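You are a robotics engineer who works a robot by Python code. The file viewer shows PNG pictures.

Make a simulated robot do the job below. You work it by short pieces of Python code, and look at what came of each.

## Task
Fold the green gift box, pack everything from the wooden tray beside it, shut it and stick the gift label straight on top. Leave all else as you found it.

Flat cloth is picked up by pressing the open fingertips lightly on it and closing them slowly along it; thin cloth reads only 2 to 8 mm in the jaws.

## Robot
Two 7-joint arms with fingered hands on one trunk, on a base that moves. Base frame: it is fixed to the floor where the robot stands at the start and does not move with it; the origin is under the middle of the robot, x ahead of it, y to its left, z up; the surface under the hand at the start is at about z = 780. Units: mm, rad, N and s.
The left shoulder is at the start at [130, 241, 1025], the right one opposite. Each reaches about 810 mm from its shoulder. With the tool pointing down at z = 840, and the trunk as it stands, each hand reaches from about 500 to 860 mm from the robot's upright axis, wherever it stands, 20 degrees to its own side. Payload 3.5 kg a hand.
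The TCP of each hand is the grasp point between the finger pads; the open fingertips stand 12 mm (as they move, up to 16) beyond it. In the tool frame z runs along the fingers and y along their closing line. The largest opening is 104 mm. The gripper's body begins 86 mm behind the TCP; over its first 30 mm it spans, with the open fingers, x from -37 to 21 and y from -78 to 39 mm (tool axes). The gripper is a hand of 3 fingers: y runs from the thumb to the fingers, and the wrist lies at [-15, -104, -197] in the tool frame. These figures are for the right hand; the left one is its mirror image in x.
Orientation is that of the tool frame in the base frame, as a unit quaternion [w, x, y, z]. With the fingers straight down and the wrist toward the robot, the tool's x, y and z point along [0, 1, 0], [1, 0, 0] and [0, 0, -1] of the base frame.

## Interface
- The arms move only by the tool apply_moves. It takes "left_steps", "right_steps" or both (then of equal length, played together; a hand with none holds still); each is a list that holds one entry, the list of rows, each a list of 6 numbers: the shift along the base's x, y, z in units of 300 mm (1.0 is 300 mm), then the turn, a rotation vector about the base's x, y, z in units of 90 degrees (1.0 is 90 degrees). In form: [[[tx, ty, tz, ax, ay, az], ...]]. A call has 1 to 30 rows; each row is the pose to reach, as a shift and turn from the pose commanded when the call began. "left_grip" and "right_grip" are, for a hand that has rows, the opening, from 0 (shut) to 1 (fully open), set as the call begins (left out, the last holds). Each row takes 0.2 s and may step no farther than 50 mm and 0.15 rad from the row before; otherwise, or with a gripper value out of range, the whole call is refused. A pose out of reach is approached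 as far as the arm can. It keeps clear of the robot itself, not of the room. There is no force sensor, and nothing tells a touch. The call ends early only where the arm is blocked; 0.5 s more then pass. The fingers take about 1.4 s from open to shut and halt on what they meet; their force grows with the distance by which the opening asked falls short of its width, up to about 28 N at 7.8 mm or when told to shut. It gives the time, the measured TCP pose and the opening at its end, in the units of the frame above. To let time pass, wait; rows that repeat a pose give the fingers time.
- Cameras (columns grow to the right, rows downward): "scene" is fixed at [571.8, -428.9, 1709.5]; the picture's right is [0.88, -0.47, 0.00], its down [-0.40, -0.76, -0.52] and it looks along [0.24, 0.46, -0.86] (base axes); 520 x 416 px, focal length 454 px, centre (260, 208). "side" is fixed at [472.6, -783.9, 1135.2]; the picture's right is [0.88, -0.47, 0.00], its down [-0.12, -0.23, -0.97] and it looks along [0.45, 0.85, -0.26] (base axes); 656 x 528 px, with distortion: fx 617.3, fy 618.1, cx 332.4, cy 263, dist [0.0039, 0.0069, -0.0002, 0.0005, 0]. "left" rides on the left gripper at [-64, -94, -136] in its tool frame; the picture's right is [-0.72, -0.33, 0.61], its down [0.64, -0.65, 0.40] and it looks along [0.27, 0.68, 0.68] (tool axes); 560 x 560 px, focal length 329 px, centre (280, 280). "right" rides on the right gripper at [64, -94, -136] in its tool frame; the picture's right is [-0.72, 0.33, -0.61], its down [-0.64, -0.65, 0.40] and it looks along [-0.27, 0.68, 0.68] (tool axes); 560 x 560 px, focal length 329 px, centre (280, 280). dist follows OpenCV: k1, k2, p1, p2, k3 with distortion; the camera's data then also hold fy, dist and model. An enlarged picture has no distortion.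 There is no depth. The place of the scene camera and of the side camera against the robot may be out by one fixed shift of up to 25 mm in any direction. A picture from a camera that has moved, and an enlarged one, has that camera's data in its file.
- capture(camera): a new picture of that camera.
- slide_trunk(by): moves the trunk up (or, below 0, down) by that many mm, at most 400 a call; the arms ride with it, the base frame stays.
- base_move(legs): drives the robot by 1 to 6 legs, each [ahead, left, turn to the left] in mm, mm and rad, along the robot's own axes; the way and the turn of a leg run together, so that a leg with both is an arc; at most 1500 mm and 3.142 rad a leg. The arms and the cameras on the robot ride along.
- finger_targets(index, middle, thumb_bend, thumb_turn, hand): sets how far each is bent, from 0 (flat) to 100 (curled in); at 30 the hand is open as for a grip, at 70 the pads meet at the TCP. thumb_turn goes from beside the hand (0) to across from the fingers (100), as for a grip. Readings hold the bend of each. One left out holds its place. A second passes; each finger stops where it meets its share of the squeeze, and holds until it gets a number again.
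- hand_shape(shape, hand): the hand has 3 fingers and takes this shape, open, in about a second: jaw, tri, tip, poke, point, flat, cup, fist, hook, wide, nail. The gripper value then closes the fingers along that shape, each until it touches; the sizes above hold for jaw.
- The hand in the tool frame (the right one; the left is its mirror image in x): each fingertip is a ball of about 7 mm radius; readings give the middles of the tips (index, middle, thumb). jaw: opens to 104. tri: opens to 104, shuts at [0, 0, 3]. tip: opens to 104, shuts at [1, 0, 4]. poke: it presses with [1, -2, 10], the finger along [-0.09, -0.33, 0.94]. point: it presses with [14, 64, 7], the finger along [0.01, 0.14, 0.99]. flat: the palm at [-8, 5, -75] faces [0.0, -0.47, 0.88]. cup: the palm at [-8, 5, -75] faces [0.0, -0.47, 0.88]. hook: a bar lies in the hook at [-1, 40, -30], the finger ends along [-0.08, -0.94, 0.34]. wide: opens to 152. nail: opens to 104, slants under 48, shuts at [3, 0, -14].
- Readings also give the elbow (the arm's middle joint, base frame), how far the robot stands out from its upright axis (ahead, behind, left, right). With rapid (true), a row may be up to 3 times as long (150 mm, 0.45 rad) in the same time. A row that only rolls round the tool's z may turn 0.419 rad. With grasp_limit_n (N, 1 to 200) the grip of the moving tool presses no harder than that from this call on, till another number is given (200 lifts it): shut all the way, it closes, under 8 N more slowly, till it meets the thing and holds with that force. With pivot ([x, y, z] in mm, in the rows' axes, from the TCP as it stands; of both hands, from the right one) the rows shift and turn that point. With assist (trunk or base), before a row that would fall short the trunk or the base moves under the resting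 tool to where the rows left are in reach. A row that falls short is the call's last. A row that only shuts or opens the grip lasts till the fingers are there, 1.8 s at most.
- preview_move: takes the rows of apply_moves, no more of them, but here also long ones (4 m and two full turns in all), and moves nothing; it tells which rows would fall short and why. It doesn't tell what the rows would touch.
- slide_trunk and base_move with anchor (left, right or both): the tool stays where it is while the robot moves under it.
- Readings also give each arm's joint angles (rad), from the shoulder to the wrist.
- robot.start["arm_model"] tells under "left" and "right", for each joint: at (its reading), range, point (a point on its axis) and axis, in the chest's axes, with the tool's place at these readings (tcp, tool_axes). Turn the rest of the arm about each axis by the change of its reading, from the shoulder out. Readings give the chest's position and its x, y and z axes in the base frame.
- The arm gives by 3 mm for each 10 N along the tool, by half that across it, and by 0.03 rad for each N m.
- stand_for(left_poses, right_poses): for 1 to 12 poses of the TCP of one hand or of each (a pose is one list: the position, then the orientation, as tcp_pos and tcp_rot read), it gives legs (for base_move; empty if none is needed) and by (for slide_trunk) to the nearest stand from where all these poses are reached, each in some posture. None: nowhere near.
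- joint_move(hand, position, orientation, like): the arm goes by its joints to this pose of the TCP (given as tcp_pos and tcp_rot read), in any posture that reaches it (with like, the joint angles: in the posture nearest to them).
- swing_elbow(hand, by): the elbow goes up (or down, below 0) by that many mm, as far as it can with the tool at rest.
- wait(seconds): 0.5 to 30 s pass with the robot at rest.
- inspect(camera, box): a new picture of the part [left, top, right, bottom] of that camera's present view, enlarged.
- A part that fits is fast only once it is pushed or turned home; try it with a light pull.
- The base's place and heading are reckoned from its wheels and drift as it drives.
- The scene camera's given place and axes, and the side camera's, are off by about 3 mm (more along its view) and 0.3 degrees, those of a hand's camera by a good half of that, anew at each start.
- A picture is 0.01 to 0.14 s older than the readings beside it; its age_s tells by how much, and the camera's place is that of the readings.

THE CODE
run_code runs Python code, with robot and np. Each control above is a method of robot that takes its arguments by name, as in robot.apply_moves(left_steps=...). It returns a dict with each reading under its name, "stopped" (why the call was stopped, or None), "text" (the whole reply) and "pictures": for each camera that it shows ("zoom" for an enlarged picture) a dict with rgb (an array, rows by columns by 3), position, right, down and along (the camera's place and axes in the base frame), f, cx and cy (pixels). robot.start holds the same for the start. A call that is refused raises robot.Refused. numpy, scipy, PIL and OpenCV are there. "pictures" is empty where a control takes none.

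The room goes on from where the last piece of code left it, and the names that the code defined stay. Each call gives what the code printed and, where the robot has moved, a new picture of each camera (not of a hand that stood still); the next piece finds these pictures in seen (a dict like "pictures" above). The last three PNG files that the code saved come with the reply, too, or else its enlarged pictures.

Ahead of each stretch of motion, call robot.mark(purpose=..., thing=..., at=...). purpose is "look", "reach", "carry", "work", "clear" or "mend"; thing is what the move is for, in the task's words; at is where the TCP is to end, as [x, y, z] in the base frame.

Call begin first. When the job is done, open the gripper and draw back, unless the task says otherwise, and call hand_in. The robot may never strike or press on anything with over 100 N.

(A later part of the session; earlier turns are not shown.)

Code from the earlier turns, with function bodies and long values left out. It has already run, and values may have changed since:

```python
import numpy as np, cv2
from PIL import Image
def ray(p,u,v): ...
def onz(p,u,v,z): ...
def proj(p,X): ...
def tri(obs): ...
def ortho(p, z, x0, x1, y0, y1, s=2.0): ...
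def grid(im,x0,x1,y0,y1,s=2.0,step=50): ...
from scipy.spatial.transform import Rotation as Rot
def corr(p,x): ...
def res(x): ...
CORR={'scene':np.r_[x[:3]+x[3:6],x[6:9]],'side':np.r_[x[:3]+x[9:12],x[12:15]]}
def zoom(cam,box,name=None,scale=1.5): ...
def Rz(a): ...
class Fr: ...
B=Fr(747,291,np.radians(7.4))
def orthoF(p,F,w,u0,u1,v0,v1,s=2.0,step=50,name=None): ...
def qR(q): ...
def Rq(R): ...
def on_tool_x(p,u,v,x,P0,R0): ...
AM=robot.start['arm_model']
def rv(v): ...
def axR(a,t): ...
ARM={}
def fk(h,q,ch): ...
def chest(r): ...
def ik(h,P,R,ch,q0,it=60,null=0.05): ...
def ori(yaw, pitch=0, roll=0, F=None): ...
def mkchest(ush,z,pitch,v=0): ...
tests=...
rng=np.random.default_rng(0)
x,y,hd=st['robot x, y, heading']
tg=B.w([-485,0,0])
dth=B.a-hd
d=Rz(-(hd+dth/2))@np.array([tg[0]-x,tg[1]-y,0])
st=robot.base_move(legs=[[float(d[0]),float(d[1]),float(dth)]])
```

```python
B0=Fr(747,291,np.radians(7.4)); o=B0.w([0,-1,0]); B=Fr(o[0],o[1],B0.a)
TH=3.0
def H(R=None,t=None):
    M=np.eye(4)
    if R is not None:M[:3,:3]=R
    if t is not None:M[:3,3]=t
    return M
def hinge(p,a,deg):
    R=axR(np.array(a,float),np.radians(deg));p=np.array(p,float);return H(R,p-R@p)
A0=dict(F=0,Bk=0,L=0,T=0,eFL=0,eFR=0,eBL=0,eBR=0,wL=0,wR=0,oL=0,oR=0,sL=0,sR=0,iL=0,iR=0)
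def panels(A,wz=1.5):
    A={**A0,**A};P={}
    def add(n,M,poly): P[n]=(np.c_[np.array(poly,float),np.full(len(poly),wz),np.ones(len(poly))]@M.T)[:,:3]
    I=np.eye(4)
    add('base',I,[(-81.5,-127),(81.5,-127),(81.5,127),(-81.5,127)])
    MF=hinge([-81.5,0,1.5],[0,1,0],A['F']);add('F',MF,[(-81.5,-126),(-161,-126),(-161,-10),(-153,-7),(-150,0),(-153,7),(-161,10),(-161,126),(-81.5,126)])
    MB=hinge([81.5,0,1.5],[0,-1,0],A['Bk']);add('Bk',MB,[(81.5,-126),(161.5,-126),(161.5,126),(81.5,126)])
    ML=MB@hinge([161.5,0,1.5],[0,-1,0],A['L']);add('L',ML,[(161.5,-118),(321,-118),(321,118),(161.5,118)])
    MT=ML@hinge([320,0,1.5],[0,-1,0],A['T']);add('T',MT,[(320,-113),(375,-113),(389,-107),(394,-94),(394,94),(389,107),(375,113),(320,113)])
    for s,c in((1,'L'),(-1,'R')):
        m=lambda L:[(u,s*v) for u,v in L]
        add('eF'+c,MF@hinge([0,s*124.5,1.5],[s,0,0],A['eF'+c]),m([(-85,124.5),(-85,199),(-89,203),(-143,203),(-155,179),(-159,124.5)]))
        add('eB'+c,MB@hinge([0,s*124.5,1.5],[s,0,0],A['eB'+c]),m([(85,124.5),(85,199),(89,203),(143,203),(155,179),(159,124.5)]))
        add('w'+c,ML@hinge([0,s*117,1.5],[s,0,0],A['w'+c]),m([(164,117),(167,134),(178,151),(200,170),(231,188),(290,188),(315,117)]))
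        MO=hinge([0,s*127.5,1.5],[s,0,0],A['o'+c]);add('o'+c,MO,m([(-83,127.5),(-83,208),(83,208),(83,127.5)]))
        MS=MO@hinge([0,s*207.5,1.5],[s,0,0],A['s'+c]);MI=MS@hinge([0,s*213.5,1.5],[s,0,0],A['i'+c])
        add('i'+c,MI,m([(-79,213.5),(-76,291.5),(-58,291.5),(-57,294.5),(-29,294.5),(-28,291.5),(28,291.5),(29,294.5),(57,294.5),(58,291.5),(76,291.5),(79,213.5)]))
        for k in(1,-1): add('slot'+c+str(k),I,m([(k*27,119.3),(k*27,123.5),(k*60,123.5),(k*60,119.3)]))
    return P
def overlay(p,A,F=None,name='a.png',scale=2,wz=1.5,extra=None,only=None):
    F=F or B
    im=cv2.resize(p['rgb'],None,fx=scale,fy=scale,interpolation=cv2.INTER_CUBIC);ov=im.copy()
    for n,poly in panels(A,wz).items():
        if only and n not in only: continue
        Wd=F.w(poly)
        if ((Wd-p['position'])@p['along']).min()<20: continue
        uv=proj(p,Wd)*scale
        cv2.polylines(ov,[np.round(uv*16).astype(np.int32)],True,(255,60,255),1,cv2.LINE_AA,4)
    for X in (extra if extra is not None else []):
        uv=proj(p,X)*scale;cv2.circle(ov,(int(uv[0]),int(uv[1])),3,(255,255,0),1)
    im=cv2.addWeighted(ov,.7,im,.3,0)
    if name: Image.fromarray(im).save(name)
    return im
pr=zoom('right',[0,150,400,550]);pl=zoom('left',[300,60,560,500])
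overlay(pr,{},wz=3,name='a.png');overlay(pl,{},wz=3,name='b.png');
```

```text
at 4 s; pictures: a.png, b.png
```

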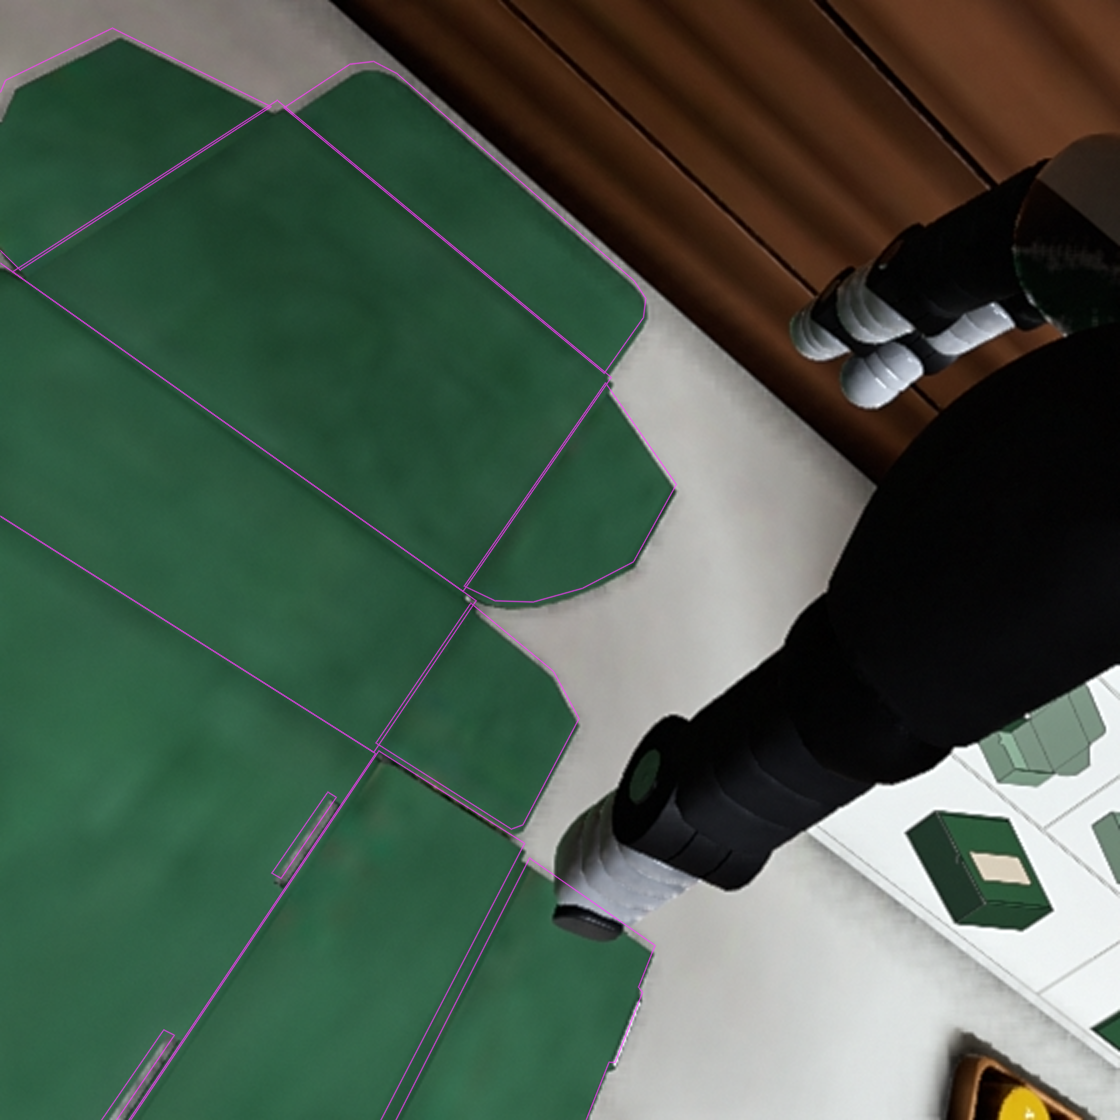

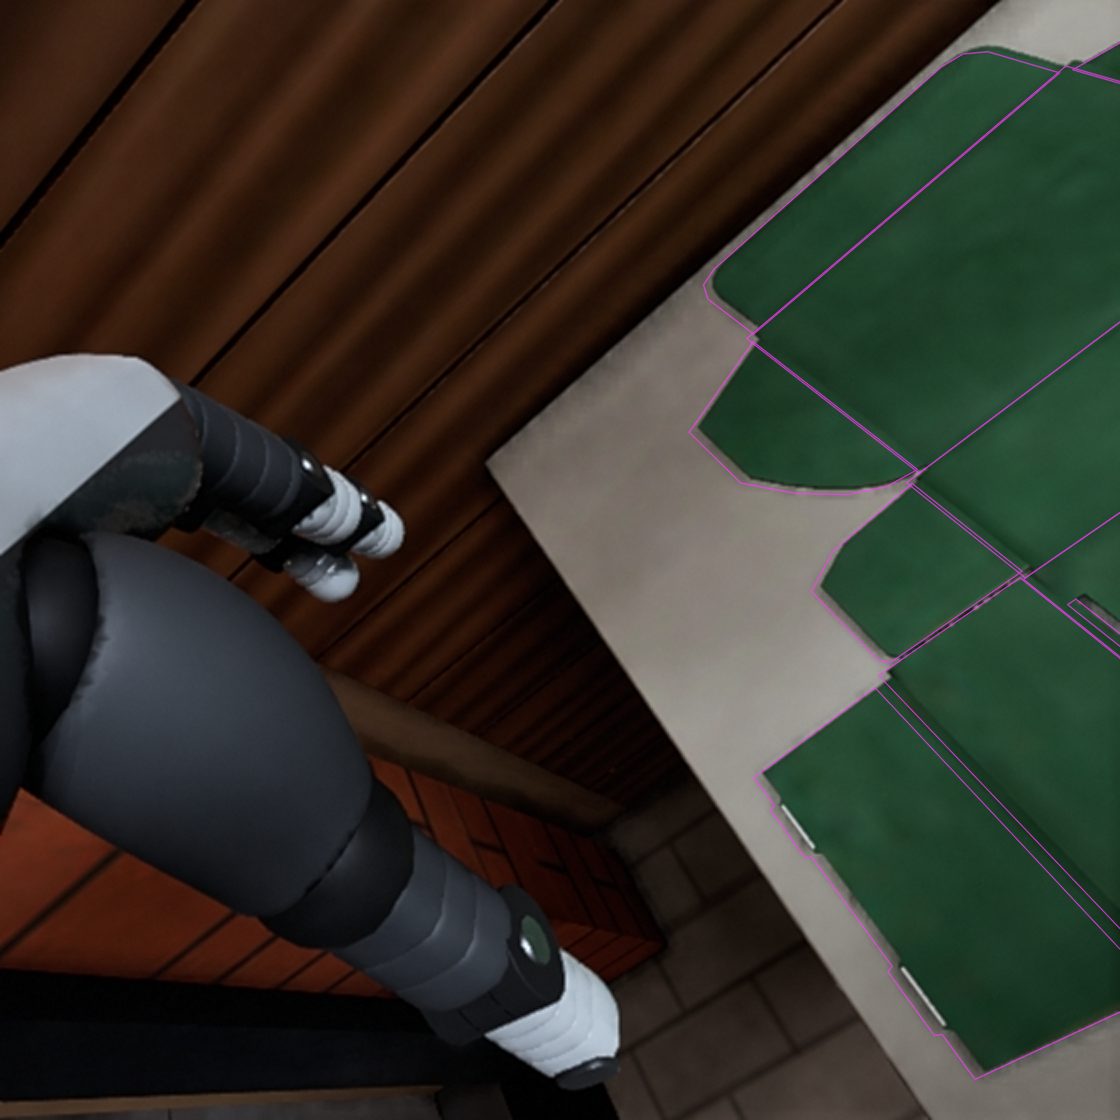

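```python
from scipy.spatial.transform import Slerp
o=B.w([-1.0,-3.0,0]); B=Fr(o[0],o[1],B0.a)
CMD={}
def meas(h,r=None):
    r=r or st
    return np.array(r[h+'_tcp_pos'],float),qR(r[h+'_tcp_rot'])
def sync(*hs):
    for h in hs or('left','right'): CMD[h]=meas(h)
sync()
def ang(Ra,Rb): return np.linalg.norm(Rot.from_matrix(Rb@Ra.T).as_rotvec())
def seg(a,b,step=40,astep=0.13,n=None):
    n=n or max(1,int(np.ceil(max(np.linalg.norm(b[0]-a[0])/step,ang(a[1],b[1])/astep)-1e-6)))
    w=Rot.from_matrix(b[1]@a[1].T).as_rotvec()
    return [(a[0]+(b[0]-a[0])*k/n,rv(w*k/n)@a[1]) for k in range(1,n+1)]
def path(h,wps,step=40,astep=0.13,start=None):
    out=[];a=start or CMD[h]
    for w in wps:
        s=w[2] if len(w)>2 else step
        out+=seg(a,w,s,astep);a=w
    return out
def smooth(h,wps,step=42,astep=0.135,start=None,n=None,blend=0.3):
    # flowing path through the way points, corners rounded, slower at the end
    a=start or CMD[h];d=[a]+path(h,[(w[0],w[1]) for w in wps],4,0.013,start=a)
    P=np.array([x[0] for x in d]);N=len(d);k=max(1,int(blend*20))
    P2=P.copy()
    for i in range(1,N-1):
        m=min(k,i,N-1-i);P2[i]=P[i-m:i+m+1].mean(0)
    c=np.r_[0,np.cumsum([max(np.linalg.norm(P2[i+1]-P2[i])/step,ang(d[i][1],d[i+1][1])/astep) for i in range(N-1)])]
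    n=n or int(np.ceil(c[-1]))+1
    wts=np.ones(n);
    if n>2: wts[0]=0.6;wts[-1]=0.45
    t=np.cumsum(wts)/wts.sum()*c[-1];out=[]
    for x in t:
        f=np.interp(x,c,np.arange(N));i=min(int(f),N-2);f-=i
        out.append((P2[i]*(1-f)+P2[i+1]*f,rv(Rot.from_matrix(d[i+1][1]@d[i][1].T).as_rotvec()*f)@d[i][1]))
    return out
def rows(h,ps,c=None):
    c=c or CMD[h]
    return [[[float(x) for x in np.r_[(p-c[0])/300,Rot.from_matrix(R@c[1].T).as_rotvec()/(np.pi/2)]] for p,R in ps]]
def pad(L,R):
    n=max(len(L or []),len(R or []))
    f=lambda X:None if X is None else list(X)+[X[-1]]*(n-len(X))
    return f(L),f(R)
def preview(L=None,R=None):
    L,R=pad(L,R);kw={}
    if L:kw['left_steps']=rows('left',L[:30])
    if R:kw['right_steps']=rows('right',R[:30])
    r=robot.preview_move(**kw);print(r['text']);return r
def report():
    for h in('left','right'):
        p,R=meas(h)
        print(h[0],'tcp',np.round(B.l(p),1),'meas-cmd',np.round(B.R.T@(p-CMD[h][0]),1),'rot',np.round(np.degrees(B.R.T@Rot.from_matrix(R@CMD[h][1].T).as_rotvec()),1),'open',st[h+'_opening'],'q',np.round(st[h+'_joint angles'],2).tolist())
        print('   tips',np.round(B.l(np.array(st[h+'_fingertips'])@R.T+p),1).tolist(),st[h+'_bend'])
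def go(L=None,R=None,lg=None,rg=None,quiet=False,**kw0):
    global st
    L,R=pad(L,R);n=len(L or R);i=0
    while i<n:
        j=min(n,i+30)
        if n-i>30 and n-i<60: j=i+(n-i+1)//2
        kw=dict(kw0)
        if L:
            kw['left_steps']=rows('left',L[i:j])
            if lg is not None and i==0:kw['left_grip']=float(lg)
        if R:
            kw['right_steps']=rows('right',R[i:j])
            if rg is not None and i==0:kw['right_grip']=float(rg)
        st=robot.apply_moves(**kw)
        if L:CMD['left']=L[j-1][:2]
        if R:CMD['right']=R[j-1][:2]
        if st['stopped']:
            print('STOPPED',st['stopped']);report();return False
        extra=[l for l in st['text'].split('\n') if not l.startswith(('time','left_','right_','trunk travel','robot x','stands out','chest'))]
        if extra and not quiet:print(extra)
        i=j
    if not quiet:report()
    return True
def pose(pt,R,tl=(0,0,0),F=None):
    return ((F or B).w(pt)-R@np.array(tl,float),R)
def mark(purpose,thing,p): robot.mark(purpose=purpose,thing=thing,at=[float(x) for x in p[0]])
RL=ori(-90,0,20);RR=ori(10,15,0)
Lpre=pose([-15,66,35],RL);Rpre=pose([-160,-55,45],RR)
n=16
Lp=smooth('left',[pose([-40,110,120],ori(-75,0,15)),Lpre],n=n);Rp=smooth('right',[pose([-120,-70,150],ori(10,10)),Rpre],n=n)
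preview(Lp,Rp);
```

```text
right hand would fall short: row 9, 10, 11, 12, 13, 14, 15, 16 (row 9: joint 4 at its end (1 is at the shoulder); short by 14.0 mm and 0.017 rad; the last pose is in reach with the trunk moved by 100.0 mm; with assist the robot looks for a place from which the rows are in reach)
left fingertips at the last pose, as now bent (base frame): [[725.0, 292.0, 815.0], [741.0, 293.0, 820.0], [715.0, 409.0, 818.0]]
right fingertips at the last pose, as now bent (base frame): [[646.0, 233.0, 841.0], [653.0, 217.0, 841.0], [540.0, 193.0, 812.0]]
at 4 s; pictures: scene, side
```

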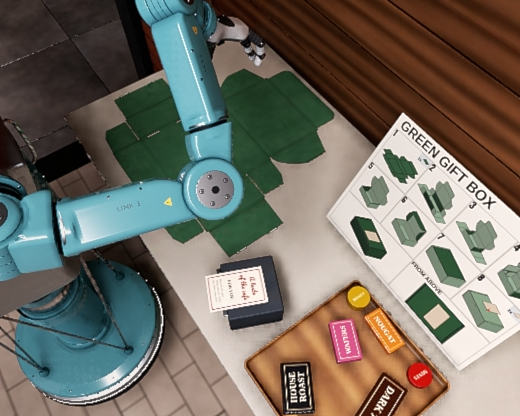

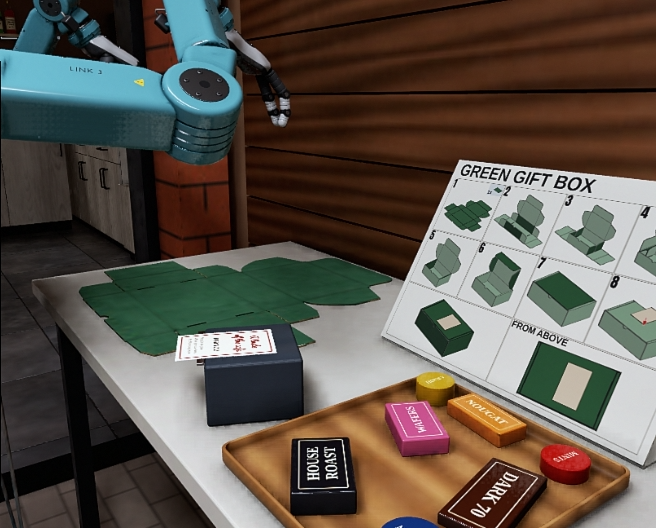

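```python
Rmid=pose([-115,-60,90],ori(25,0))
n=14
Lp=smooth('left',[pose([-40,110,120],ori(-75,0,15)),Lpre],n=n);Rp=smooth('right',[Rmid],n=n)
r=preview(Lp,Rp)
if 'short' not in r['text']:
    mark('reach','green gift box: base and front wall',Rmid)
    st=robot.hand_shape(shape='nail',hand='right')
    go(Lp,Rp,lg=0.75,rg=0.42)
    print(st['right_fingertips'])
    p=corr(seen['side'],CORR['side']) if False else None
    uv=proj(corr(st['pictures']['side'],CORR['side']),CMD['right'][0]);print(uv)
    zh=zoom('side',[uv[0]-60,uv[1]-75,uv[0]+60,uv[1]+25],'a.png')
```

```text
every row is in reach
left fingertips at the last pose, as now bent (base frame): [[725.0, 292.0, 815.0], [741.0, 293.0, 820.0], [715.0, 409.0, 818.0]]
right fingertips at the last pose, as now bent (base frame): [[685.0, 247.0, 871.0], [695.0, 233.0, 870.0], [590.0, 179.0, 872.0]]
["left joints allow a turn about the tool's z of: [2.793, -2.094]", "right joints allow a turn about the tool's z of: [1.396, -4.363]"]
l tcp [-15.   64.8  37.8] meas-cmd [-0.  -1.2  2.8] rot [ 0.2  0.  -0.1] open 78.8 q [0.92, 0.66, -1.08, 1.97, 1.01, -1.01, -0.6]
   tips [[-19.1, 18.2, 31.5], [-4.1, 18.7, 37.8], [-14.0, 111.8, 35.2]] [40.0, 40.0, 39.0, 99.0]
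r tcp [-116.6  -61.9   90.3] meas-cmd [-1.6 -1.9  0.3] rot [ 0.  -0.3 -0.3] open 44.4 q [1.2, 0.63, -1.47, 2.48, 0.5, -1.61, 1.28]
   tips [[-91.1, -48.7, 103.7], [-116.2, -71.5, 137.6], [-144.1, -74.1, 104.9]] [62.0, 93.0, 40.0, 100.0]
[[1.3, 28.7, -13.2], [-9.0, -3.4, -47.3], [0.4, -30.0, -14.8]]
Traceback (most recent call last):
  File "code15", line 12, in <module>
    uv=proj(corr(st['pictures']['side'],CORR['side']),CMD['right'][0]);print(uv)
                 ~~~~~~~~~~~~~~^^^^^^^^
KeyError: 'side'
at 8 s; pictures: scene, right, left, side
```

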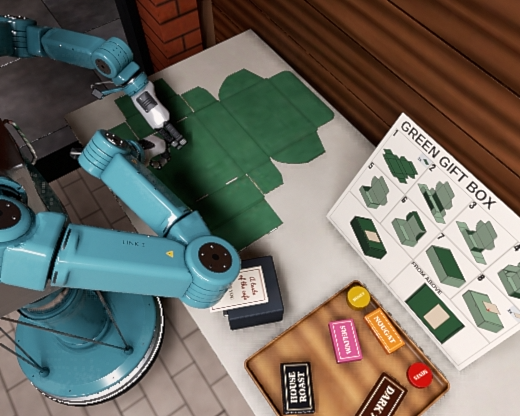

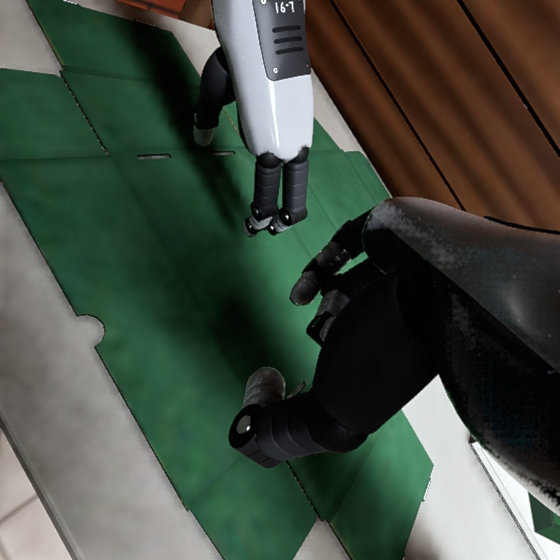

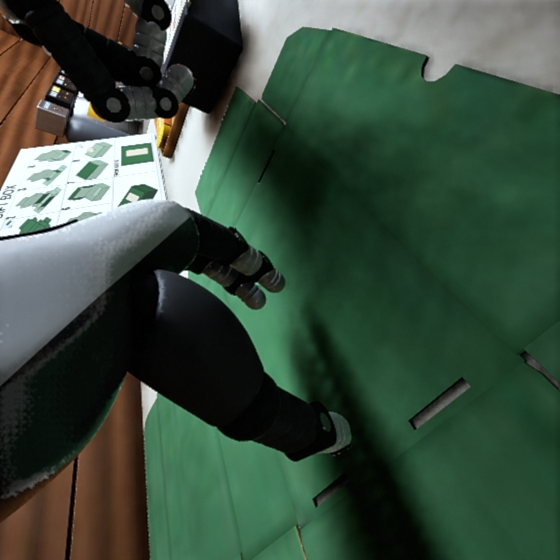

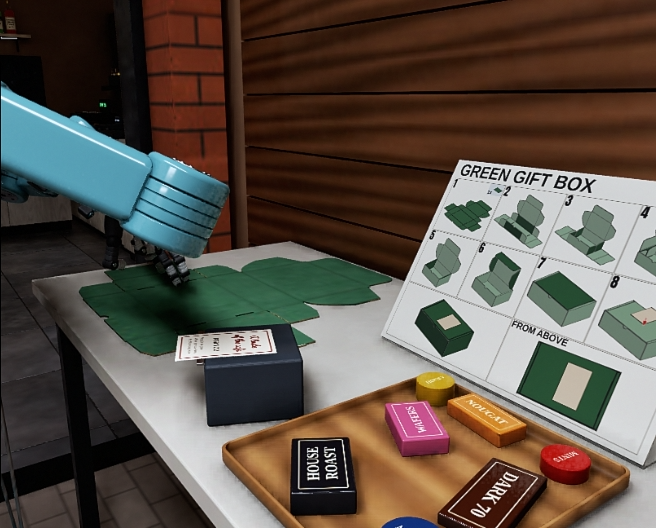

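```python
print(st['text'])
print(B.l(st['right_elbow']),B.l(st['left_elbow']))
z1=zoom('left',[80,0,210,130],'a.png',1.8)
z2=zoom('right',[215,270,345,480],'b.png',1.8)
```

```text
time: 8.5
left_tcp_pos: [723.3, 349.2, 821.1]
left_tcp_rot: [-0.013, 0.983, 0.062, 0.173]
left_opening: 78.8
left_shape: jaw
left_bend: [40.0, 40.0, 39.0, 99.0]
left_fingertips: [[-5.8, 46.6, 4.4], [10.4, 46.0, 3.6], [-0.1, -47.0, 2.9]]
left_joint angles: [0.92, 0.663, -1.077, 1.972, 1.009, -1.012, -0.602]
left_elbow: [479.7, 661.1, 984.1]
right_tcp_pos: [638.9, 210.5, 873.6]
right_tcp_rot: [0.002, 0.484, 0.875, 0.002]
right_opening: 44.4
right_shape: nail
right_bend: [62.0, 93.0, 40.0, 100.0]
right_fingertips: [[1.3, 28.7, -13.2], [-9.0, -3.4, -47.3], [0.4, -30.0, -14.8]]
right_joint angles: [1.201, 0.627, -1.466, 2.482, 0.497, -1.606, 1.281]
right_elbow: [627.9, -125.1, 1024.8]
left joints allow a turn about the tool's z of: [2.793, -2.094]
right joints allow a turn about the tool's z of: [1.396, -4.363]
trunk travel left (down, up): [-256.0, 498.0]
robot x, y, heading: [269.1, 223.4, 0.132]
stands out: [484.0, 240.0, 478.0, 456.0]
chest position: [332.7, 232.3, 1161.0]
chest axes: [[0.9776, 0.1301, -0.1654], [-0.1319, 0.9913, -0.0001], [0.1639, 0.0219, 0.9862]]
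[-170.69988318 -393.29481512  241.5       ] [-216.40645141  405.44456016  200.8       ]
at 8 s; pictures: a.png, b.png
```

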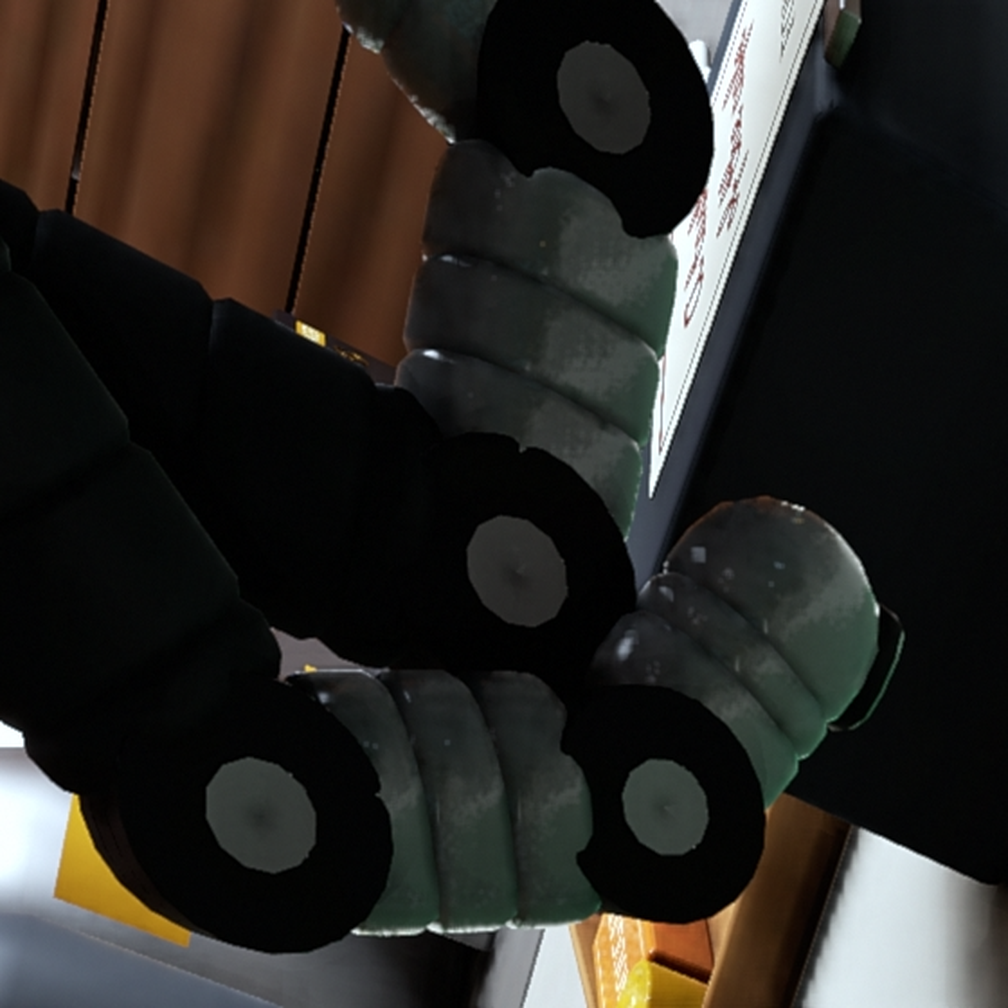

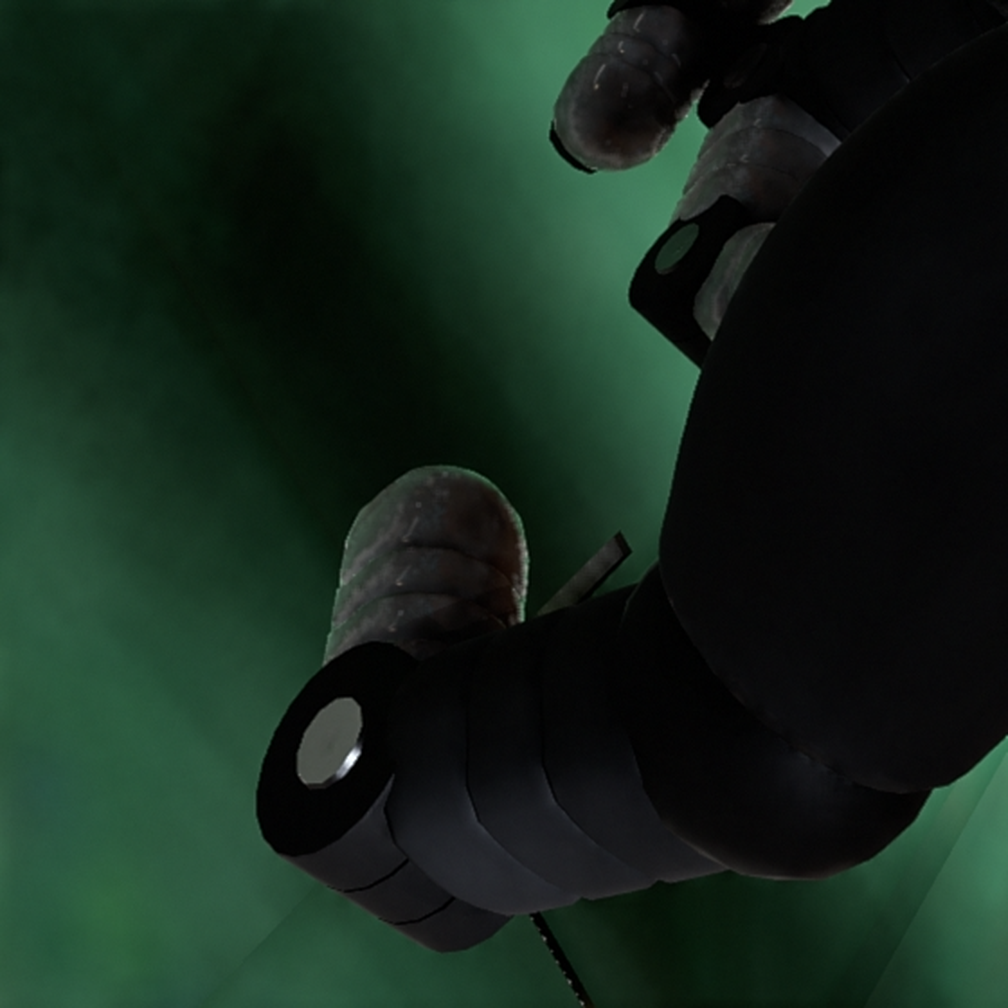

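```python
P1,R1=meas('right')
for n,(u,v,x) in dict(tip=(768,600,1.3),dip=(665,805,11),pip=(260,815,15),nailtip=(903,632,6),nailtip_in=(880,603,6),nailbase=(845,729,6),nailtip0=(903,632,1.3)).items():
    print(n,np.round(on_tool_x(z1,u/1.8,v/1.8,x,P1,R1),1))
for n,(u,v,x) in dict(ttip=(438,555,0.4),tip_ip=(330,742,10),itip=(612,112,1.3),inail=(565,160,1.3)).items():
    print(n,np.round(on_tool_x(z2,u/1.8,v/1.8,x,P1,R1),1))
def sim(h,ps,q0=None,show=1):
    q=np.array(q0 if q0 is not None else st[h+'_joint angles'],float);ch=chest(st)
    for i,(P,R) in enumerate(ps):
        q,e,pp=ik(h,P,R,ch,q,it=25,null=0.01)
        if i%show==0 or i==len(ps)-1 or e>2: print(i,np.round(B.l(P)),'err',round(e,1),np.round(q,2),'elb',np.round(B.l(pp[3])),'wr',np.round(B.l(pp[5])))
    return q
for yaw,pt in((25,0),(25,8),(10,0),(10,8),(0,5)):
    print(yaw,pt);sim('right',path('right',[pose([-168,-55,8],ori(yaw,pt),[0.4,-30,-14.8])]),show=10)
```

```text
tip [  1.3  27.4 -16.5]
dip [ 11.   44.8 -21.5]
pip [ 15.   56.  -43.9]
nailtip [ 6.  26.6 -8.5]
nailtip_in [  6.   25.6 -10.4]
nailbase [  6.   34.1 -10.7]
nailtip0 [ 1.3 25.2 -7.4]
ttip [  0.4 -28.  -20.7]
tip_ip [ 10.  -52.1 -34.4]
itip [  1.3  28.8 -20.8]
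inail [  1.3  24.2 -14.7]
25 0
0 [-124.  -54.   58.] err 0.0 [ 1.14  0.6  -1.54  2.44  0.38 -1.57  1.29] elb [-178. -388.  226.] wr [-212. -112.  255.]
2 [-141.  -43.   -7.] err 0.0 [ 0.99  0.57 -1.65  2.32  0.16 -1.48  1.32] elb [-200. -379.  190.] wr [-229. -101.  190.]
25 8
0 [-123.  -54.   59.] err 0.0 [ 1.12  0.62 -1.56  2.46  0.31 -1.56  1.3 ] elb [-182. -392.  223.] wr [-220. -116.  251.]
2 [-139.  -42.   -2.] err 0.0 [ 0.93  0.6  -1.69  2.35 -0.07 -1.45  1.35] elb [-216. -389.  181.] wr [-251. -111.  178.]
10 0
0 [-123.  -57.   58.] err 0.0 [ 1.13  0.58 -1.54  2.44  0.36 -1.64  1.37] elb [-177. -382.  221.] wr [-216. -107.  255.]
2 [-138.  -50.   -7.] err 0.0 [ 0.95  0.5  -1.64  2.3   0.11 -1.69  1.52] elb [-201. -360.  177.] wr [-239.  -83.  190.]
10 8
0 [-122.  -57.   59.] err 0.0 [ 1.11  0.59 -1.56  2.46  0.28 -1.65  1.37] elb [-180. -383.  218.] wr [-224. -109.  251.]
2 [-137.  -50.   -2.] err 0.0 [ 0.9   0.51 -1.69  2.33 -0.12 -1.71  1.53] elb [-215. -363.  165.] wr [-263.  -88.  178.]
0 5
0 [-120.  -59.   66.] err 0.0 [ 1.14  0.58 -1.54  2.46  0.35 -1.67  1.39] elb [-175. -381.  223.] wr [-219. -107.  261.]
3 [-137.  -55.   -4.] err 0.0 [ 0.89  0.45 -1.66  2.29 -0.05 -1.85  1.64] elb [-210. -345.  160.] wr [-258.  -71.  183.]
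at 8 s; pictures: none, as the robot has not moved
```

```python
mark('reach','green gift box: base and front wall',pose([-150,-45,10],RR))
st=robot.swing_elbow(hand='right',by=50)
print(B.l(st['right_elbow']),st['right_joint angles'])
sync()
RL=ori(-90,1.6,20);RR=ori(12,9,0)
TT=np.array(st['right_fingertips'][2]);LT=np.array(st['left_fingertips'][2])
Lhold=pose([-14,110,3+8-4],RL,LT)
Lp=path('left',[pose([-14,110,3+8+6],RL,LT)],step=10)+seg(pose([-14,110,3+8+6],RL,LT),Lhold,n=4)
Rp=smooth('right',[pose([-178,-55,22],RR,TT)],n=len(Lp))
r=preview(Lp,Rp)
if 'short' not in r['text']:
    go(Lp,Rp);print(B.l(st['right_elbow']))
```

```text
[-154.10420545 -395.95441672  290.1       ] [1.414, 0.628, -1.674, 2.478, 0.536, -1.51, 1.442]
right hand would fall short: row 5, 6 (row 5: the arm would meet the robot's body; short by 11.0 mm and 0.035 rad; the last pose is in reach with the trunk moved by 50.0 mm; with assist the robot looks for a place from which the rows are in reach)
left fingertips at the last pose, as now bent (base frame): [[724.0, 302.0, 788.0], [740.0, 304.0, 794.0], [718.0, 395.0, 789.0]]
right fingertips at the last pose, as now bent (base frame): [[632.0, 230.0, 814.0], [600.0, 208.0, 842.0], [577.0, 210.0, 806.0]]
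at 9 s; pictures: scene, side
```

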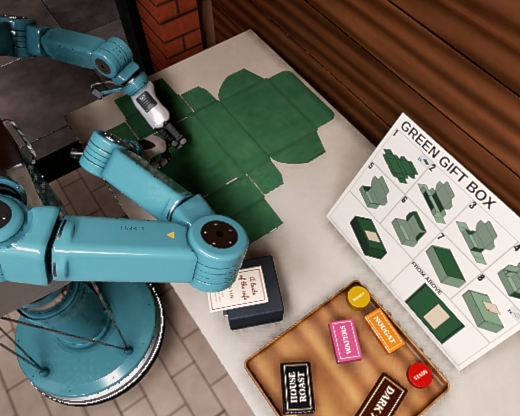

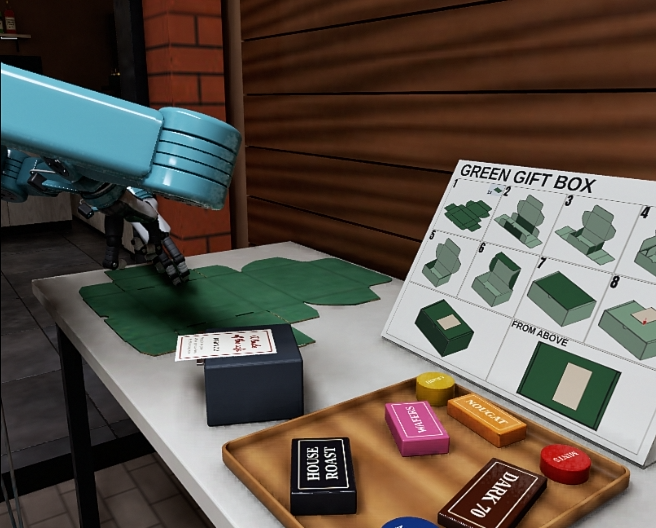

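```python
def pv(L=None,R=None):
    L,R=pad(L,R);kw={}
    if L:kw['left_steps']=rows('left',L[:30])
    if R:kw['right_steps']=rows('right',R[:30])
    t=robot.preview_move(**kw)['text']
    t=[l for l in t.split('\n') if 'fingertips' not in l]
    return 'ok' if t[0].startswith('every') and len(t)==1 else ' | '.join(t)[:330]
for yaw,pt,v in((12,9,-80),(20,7,-65),(25,7,-60),(25,7,-80),(12,3,-60),(30,9,-60)):
    R_=ori(yaw,pt,0)
    wp=[pose([-178,v,22],R_,TT),pose([-176,v,6],R_,TT),pose([-150,v,6],R_,TT)]+[pose([-81.5-75*np.cos(a),v,8+70*np.sin(a)],R_,TT) for a in np.radians([20,40,60,80,100,120])]
    print(yaw,pt,v,pv(Lp,path('right',wp)))
```

```text
12 9 -80 ok
20 7 -65 ok
25 7 -60 ok
25 7 -80 ok
12 3 -60 ok
30 9 -60 right hand would fall short: row 3 (row 3: the arm would meet the robot's body; short by 21.0 mm and 0.035 rad; another posture of the arm reaches the last pose; with assist the robot looks for a place from which the rows are in reach)
at 9 s; pictures: scene, side
```

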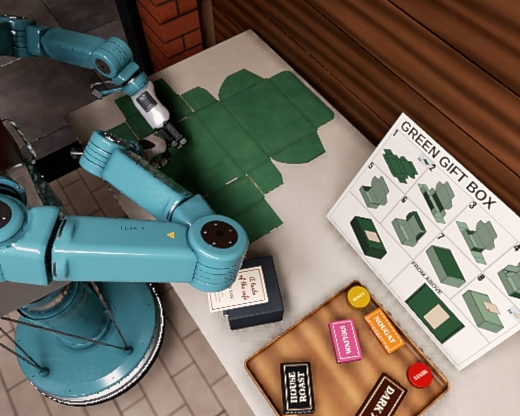

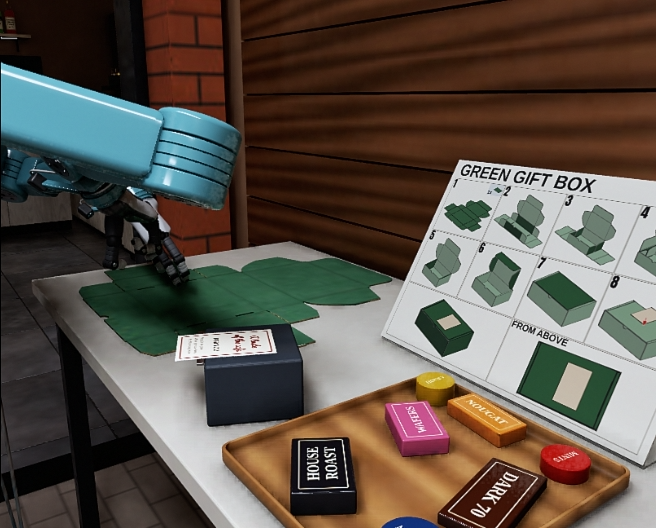

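```python
RR=ori(18,7,0);VS=-66
Rp=smooth('right',[pose([-177,VS,20],RR,TT)],n=len(Lp))
print(pv(Lp,Rp))
go(Lp,Rp);print(B.l(st['right_elbow']))
pr=zoom('right',[100,260,400,560]);overlay(pr,{},wz=3,name='a.png');
```

```text
ok
["left joints allow a turn about the tool's z of: [3.84, -1.745]", "right joints allow a turn about the tool's z of: [0.0, -1.571]"]
l tcp [-15.8  62.4  12.7] meas-cmd [-0.9 -0.7  1.6] rot [ 0.2 -0.1  0. ] open 78.9 q [0.87, 0.66, -1.09, 1.93, 0.98, -0.93, -0.64]
   tips [[-19.7, 15.6, 7.7], [-4.8, 16.4, 14.0], [-14.9, 109.3, 8.8]] [40.0, 40.0, 39.0, 99.0]
r tcp [-145.9  -56.7    8.4] meas-cmd [ 0.9 -0.1 -0.6] rot [-0.1  0.4  0.3] open 44.4 q [1.15, 0.56, -1.9, 2.41, 0.0, -1.6, 1.62]
   tips [[-120.7, -47.0, 24.8], [-151.5, -68.1, 55.0], [-176.0, -66.2, 19.7]] [62.0, 93.0, 40.0, 100.0]
[-176.7669878  -375.56573614  216.        ]
at 11 s; pictures: scene, right, left, side, a.png
```

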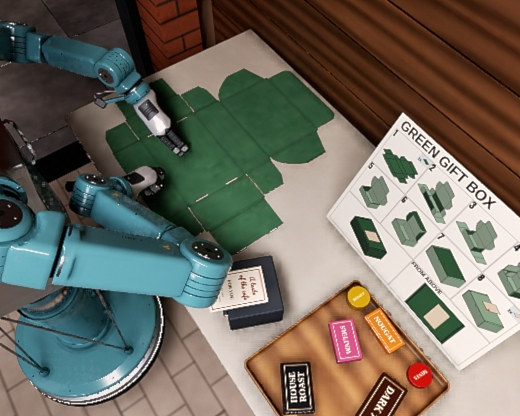

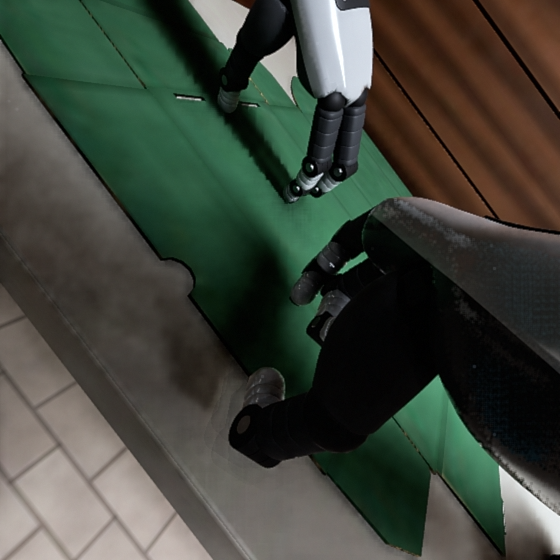

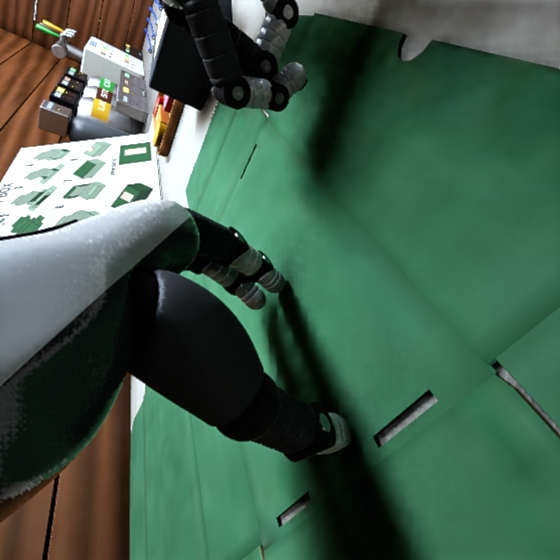

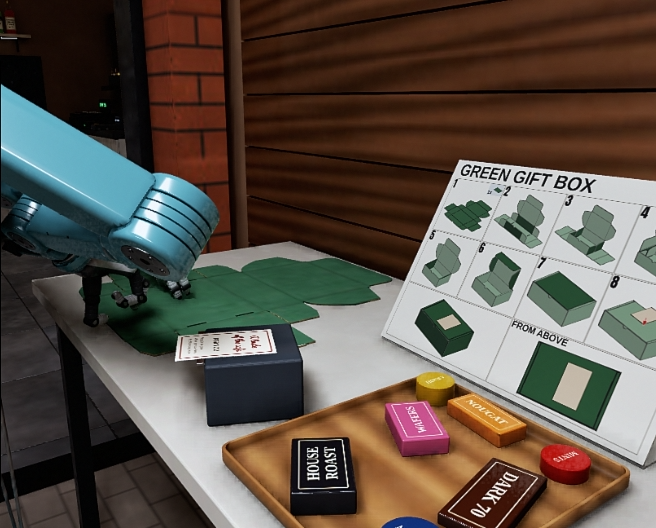

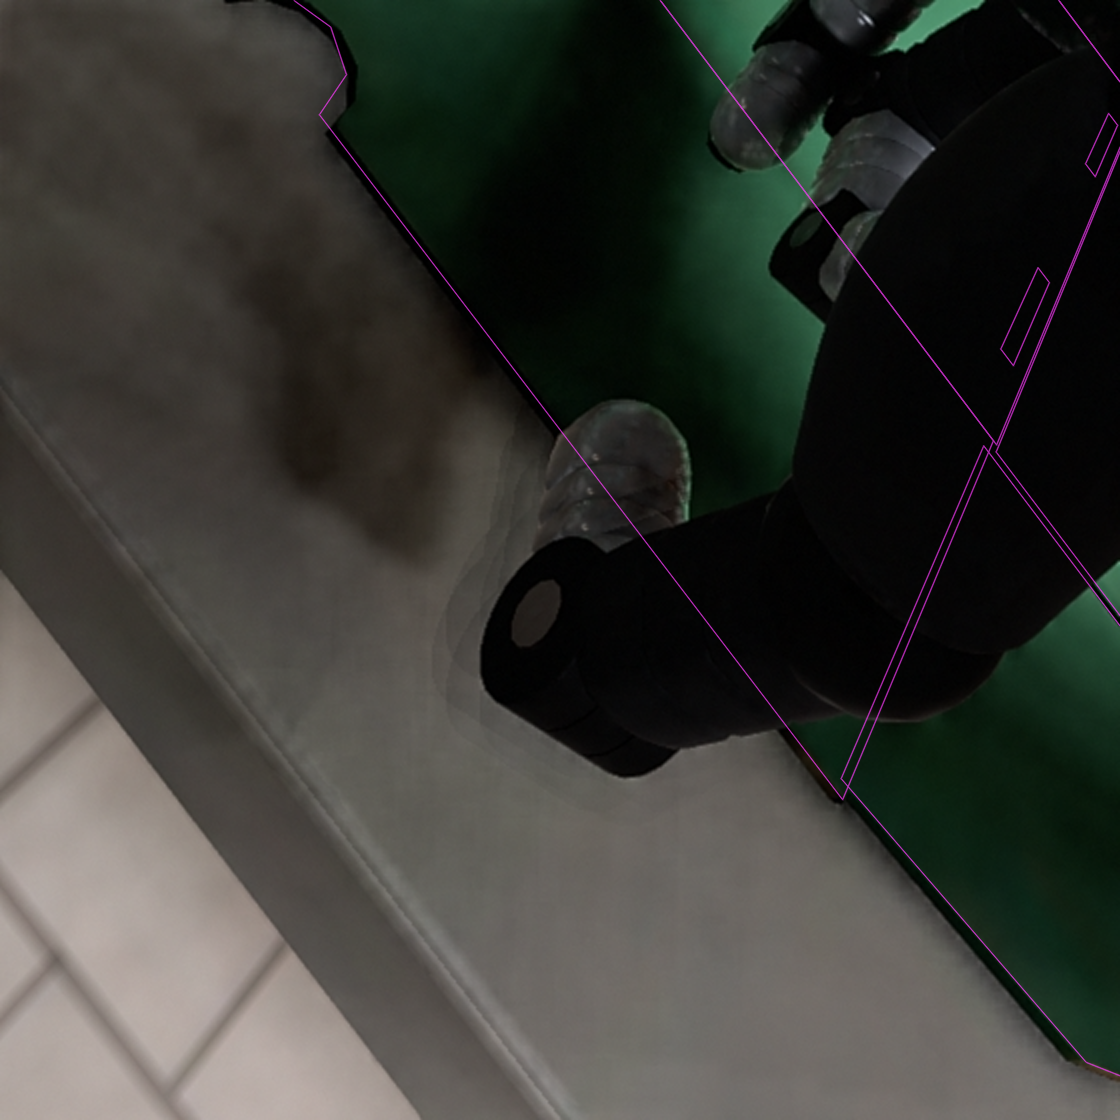

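```python
def shift(h,d,F=None): return (CMD[h][0]+(F or B).R@np.array(d,float),CMD[h][1])
mark('work','green gift box: front wall',pose([-172,VS,4],RR,TT))
Lp=seg(CMD['left'],shift('left',[0,0,-4]),n=3)
Rp=seg(CMD['right'],pose([-176,VS,4],RR,TT),n=3)
go(Lp,Rp)
zoom('side',[60,280,140,345],'a.png');zoom('right',[200,80,350,230],'b.png');
```

```text
["left joints allow a turn about the tool's z of: [3.84, -1.745]", "right joints allow a turn about the tool's z of: [0.175, -1.571]"]
l tcp [-16.3  62.5  12.5] meas-cmd [-1.4 -0.6  5.4] rot [-0.1 -0.3  0.1] open 78.8 q [0.86, 0.66, -1.09, 1.92, 0.99, -0.92, -0.65]
   tips [[-19.4, 16.9, 7.9], [-5.2, 16.6, 14.1], [-14.4, 109.4, 9.2]] [40.0, 40.0, 40.0, 99.0]
r tcp [-145.7  -56.3   -7. ] meas-cmd [0.2 0.3 0. ] rot [-0.1  0.4  0.3] open 44.4 q [1.13, 0.56, -1.93, 2.36, -0.03, -1.56, 1.64]
   tips [[-120.5, -46.6, 9.4], [-151.2, -67.7, 39.6], [-175.7, -65.8, 4.3]] [62.0, 93.0, 40.0, 100.0]
at 12 s; pictures: scene, right, side, a.png, b.png
```

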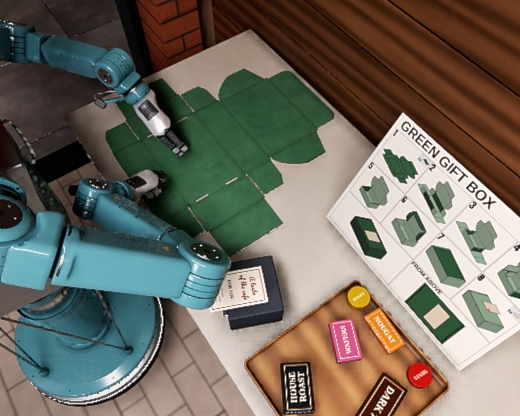

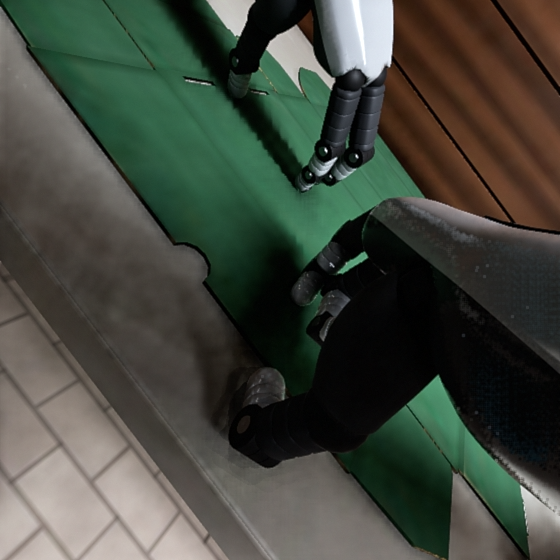

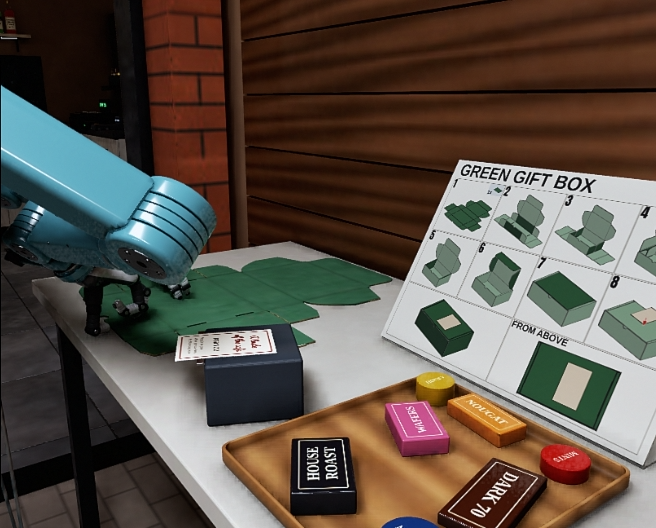

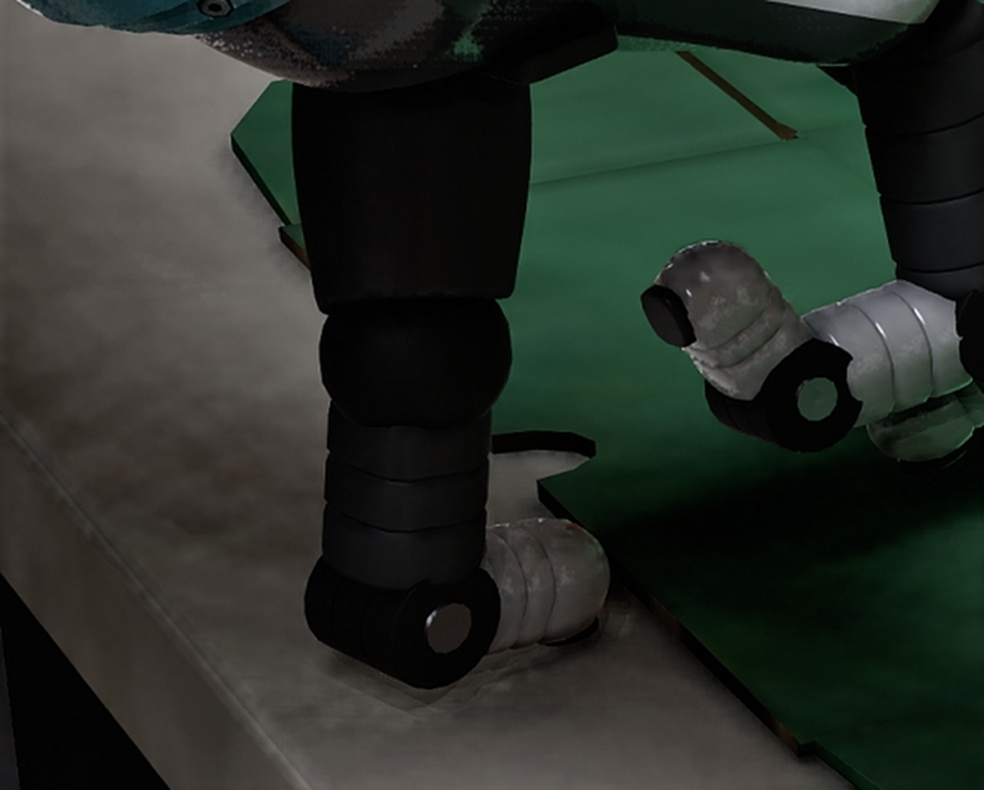

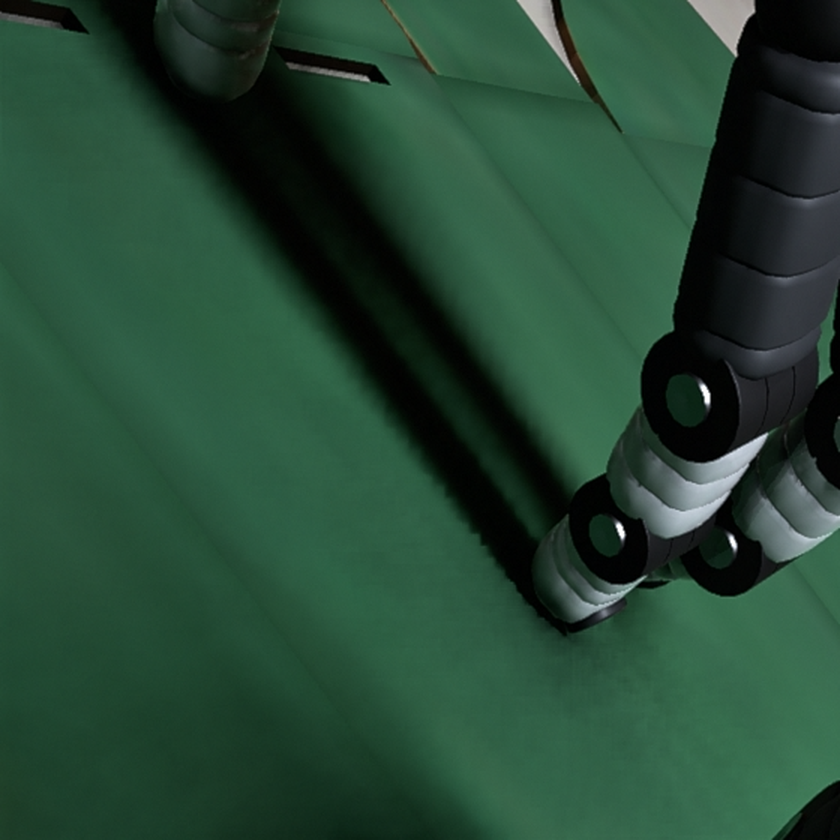

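```python
Rp=seg(CMD['right'],pose([-175,VS,-0.5],RR,TT),n=2)
go(None,Rp)
print(st['right_fingertips'])
zt=zoom('side',[75,300,125,345],'a.png');zoom('side',[100,285,160,335],'b.png');
```

```text
["right joints allow a turn about the tool's z of: [0.175, -1.571]"]
l tcp [-16.3  62.   12.4] meas-cmd [-1.4 -1.1  5.3] rot [-0.1 -0.4 -0. ] open 74.5 q [0.86, 0.66, -1.09, 1.92, 0.98, -0.92, -0.65]
   tips [[-19.8, 16.7, 7.6], [-4.7, 19.9, 13.8], [-12.1, 105.0, 9.1]] [41.0, 43.0, 41.0, 100.0]
r tcp [-146.7  -56.8   -7.1] meas-cmd [-1.8 -0.2  4.4] rot [-0.2  0.6  0.5] open 44.4 q [1.13, 0.56, -1.92, 2.36, -0.02, -1.55, 1.64]
   tips [[-121.4, -47.0, 9.2], [-152.0, -68.1, 39.5], [-175.8, -65.5, 3.9]] [62.0, 93.0, 41.0, 100.0]
[[1.3, 28.7, -13.2], [-9.0, -3.4, -47.3], [1.0, -29.0, -14.3]]
at 13 s; pictures: scene, left, side, a.png, b.png
```

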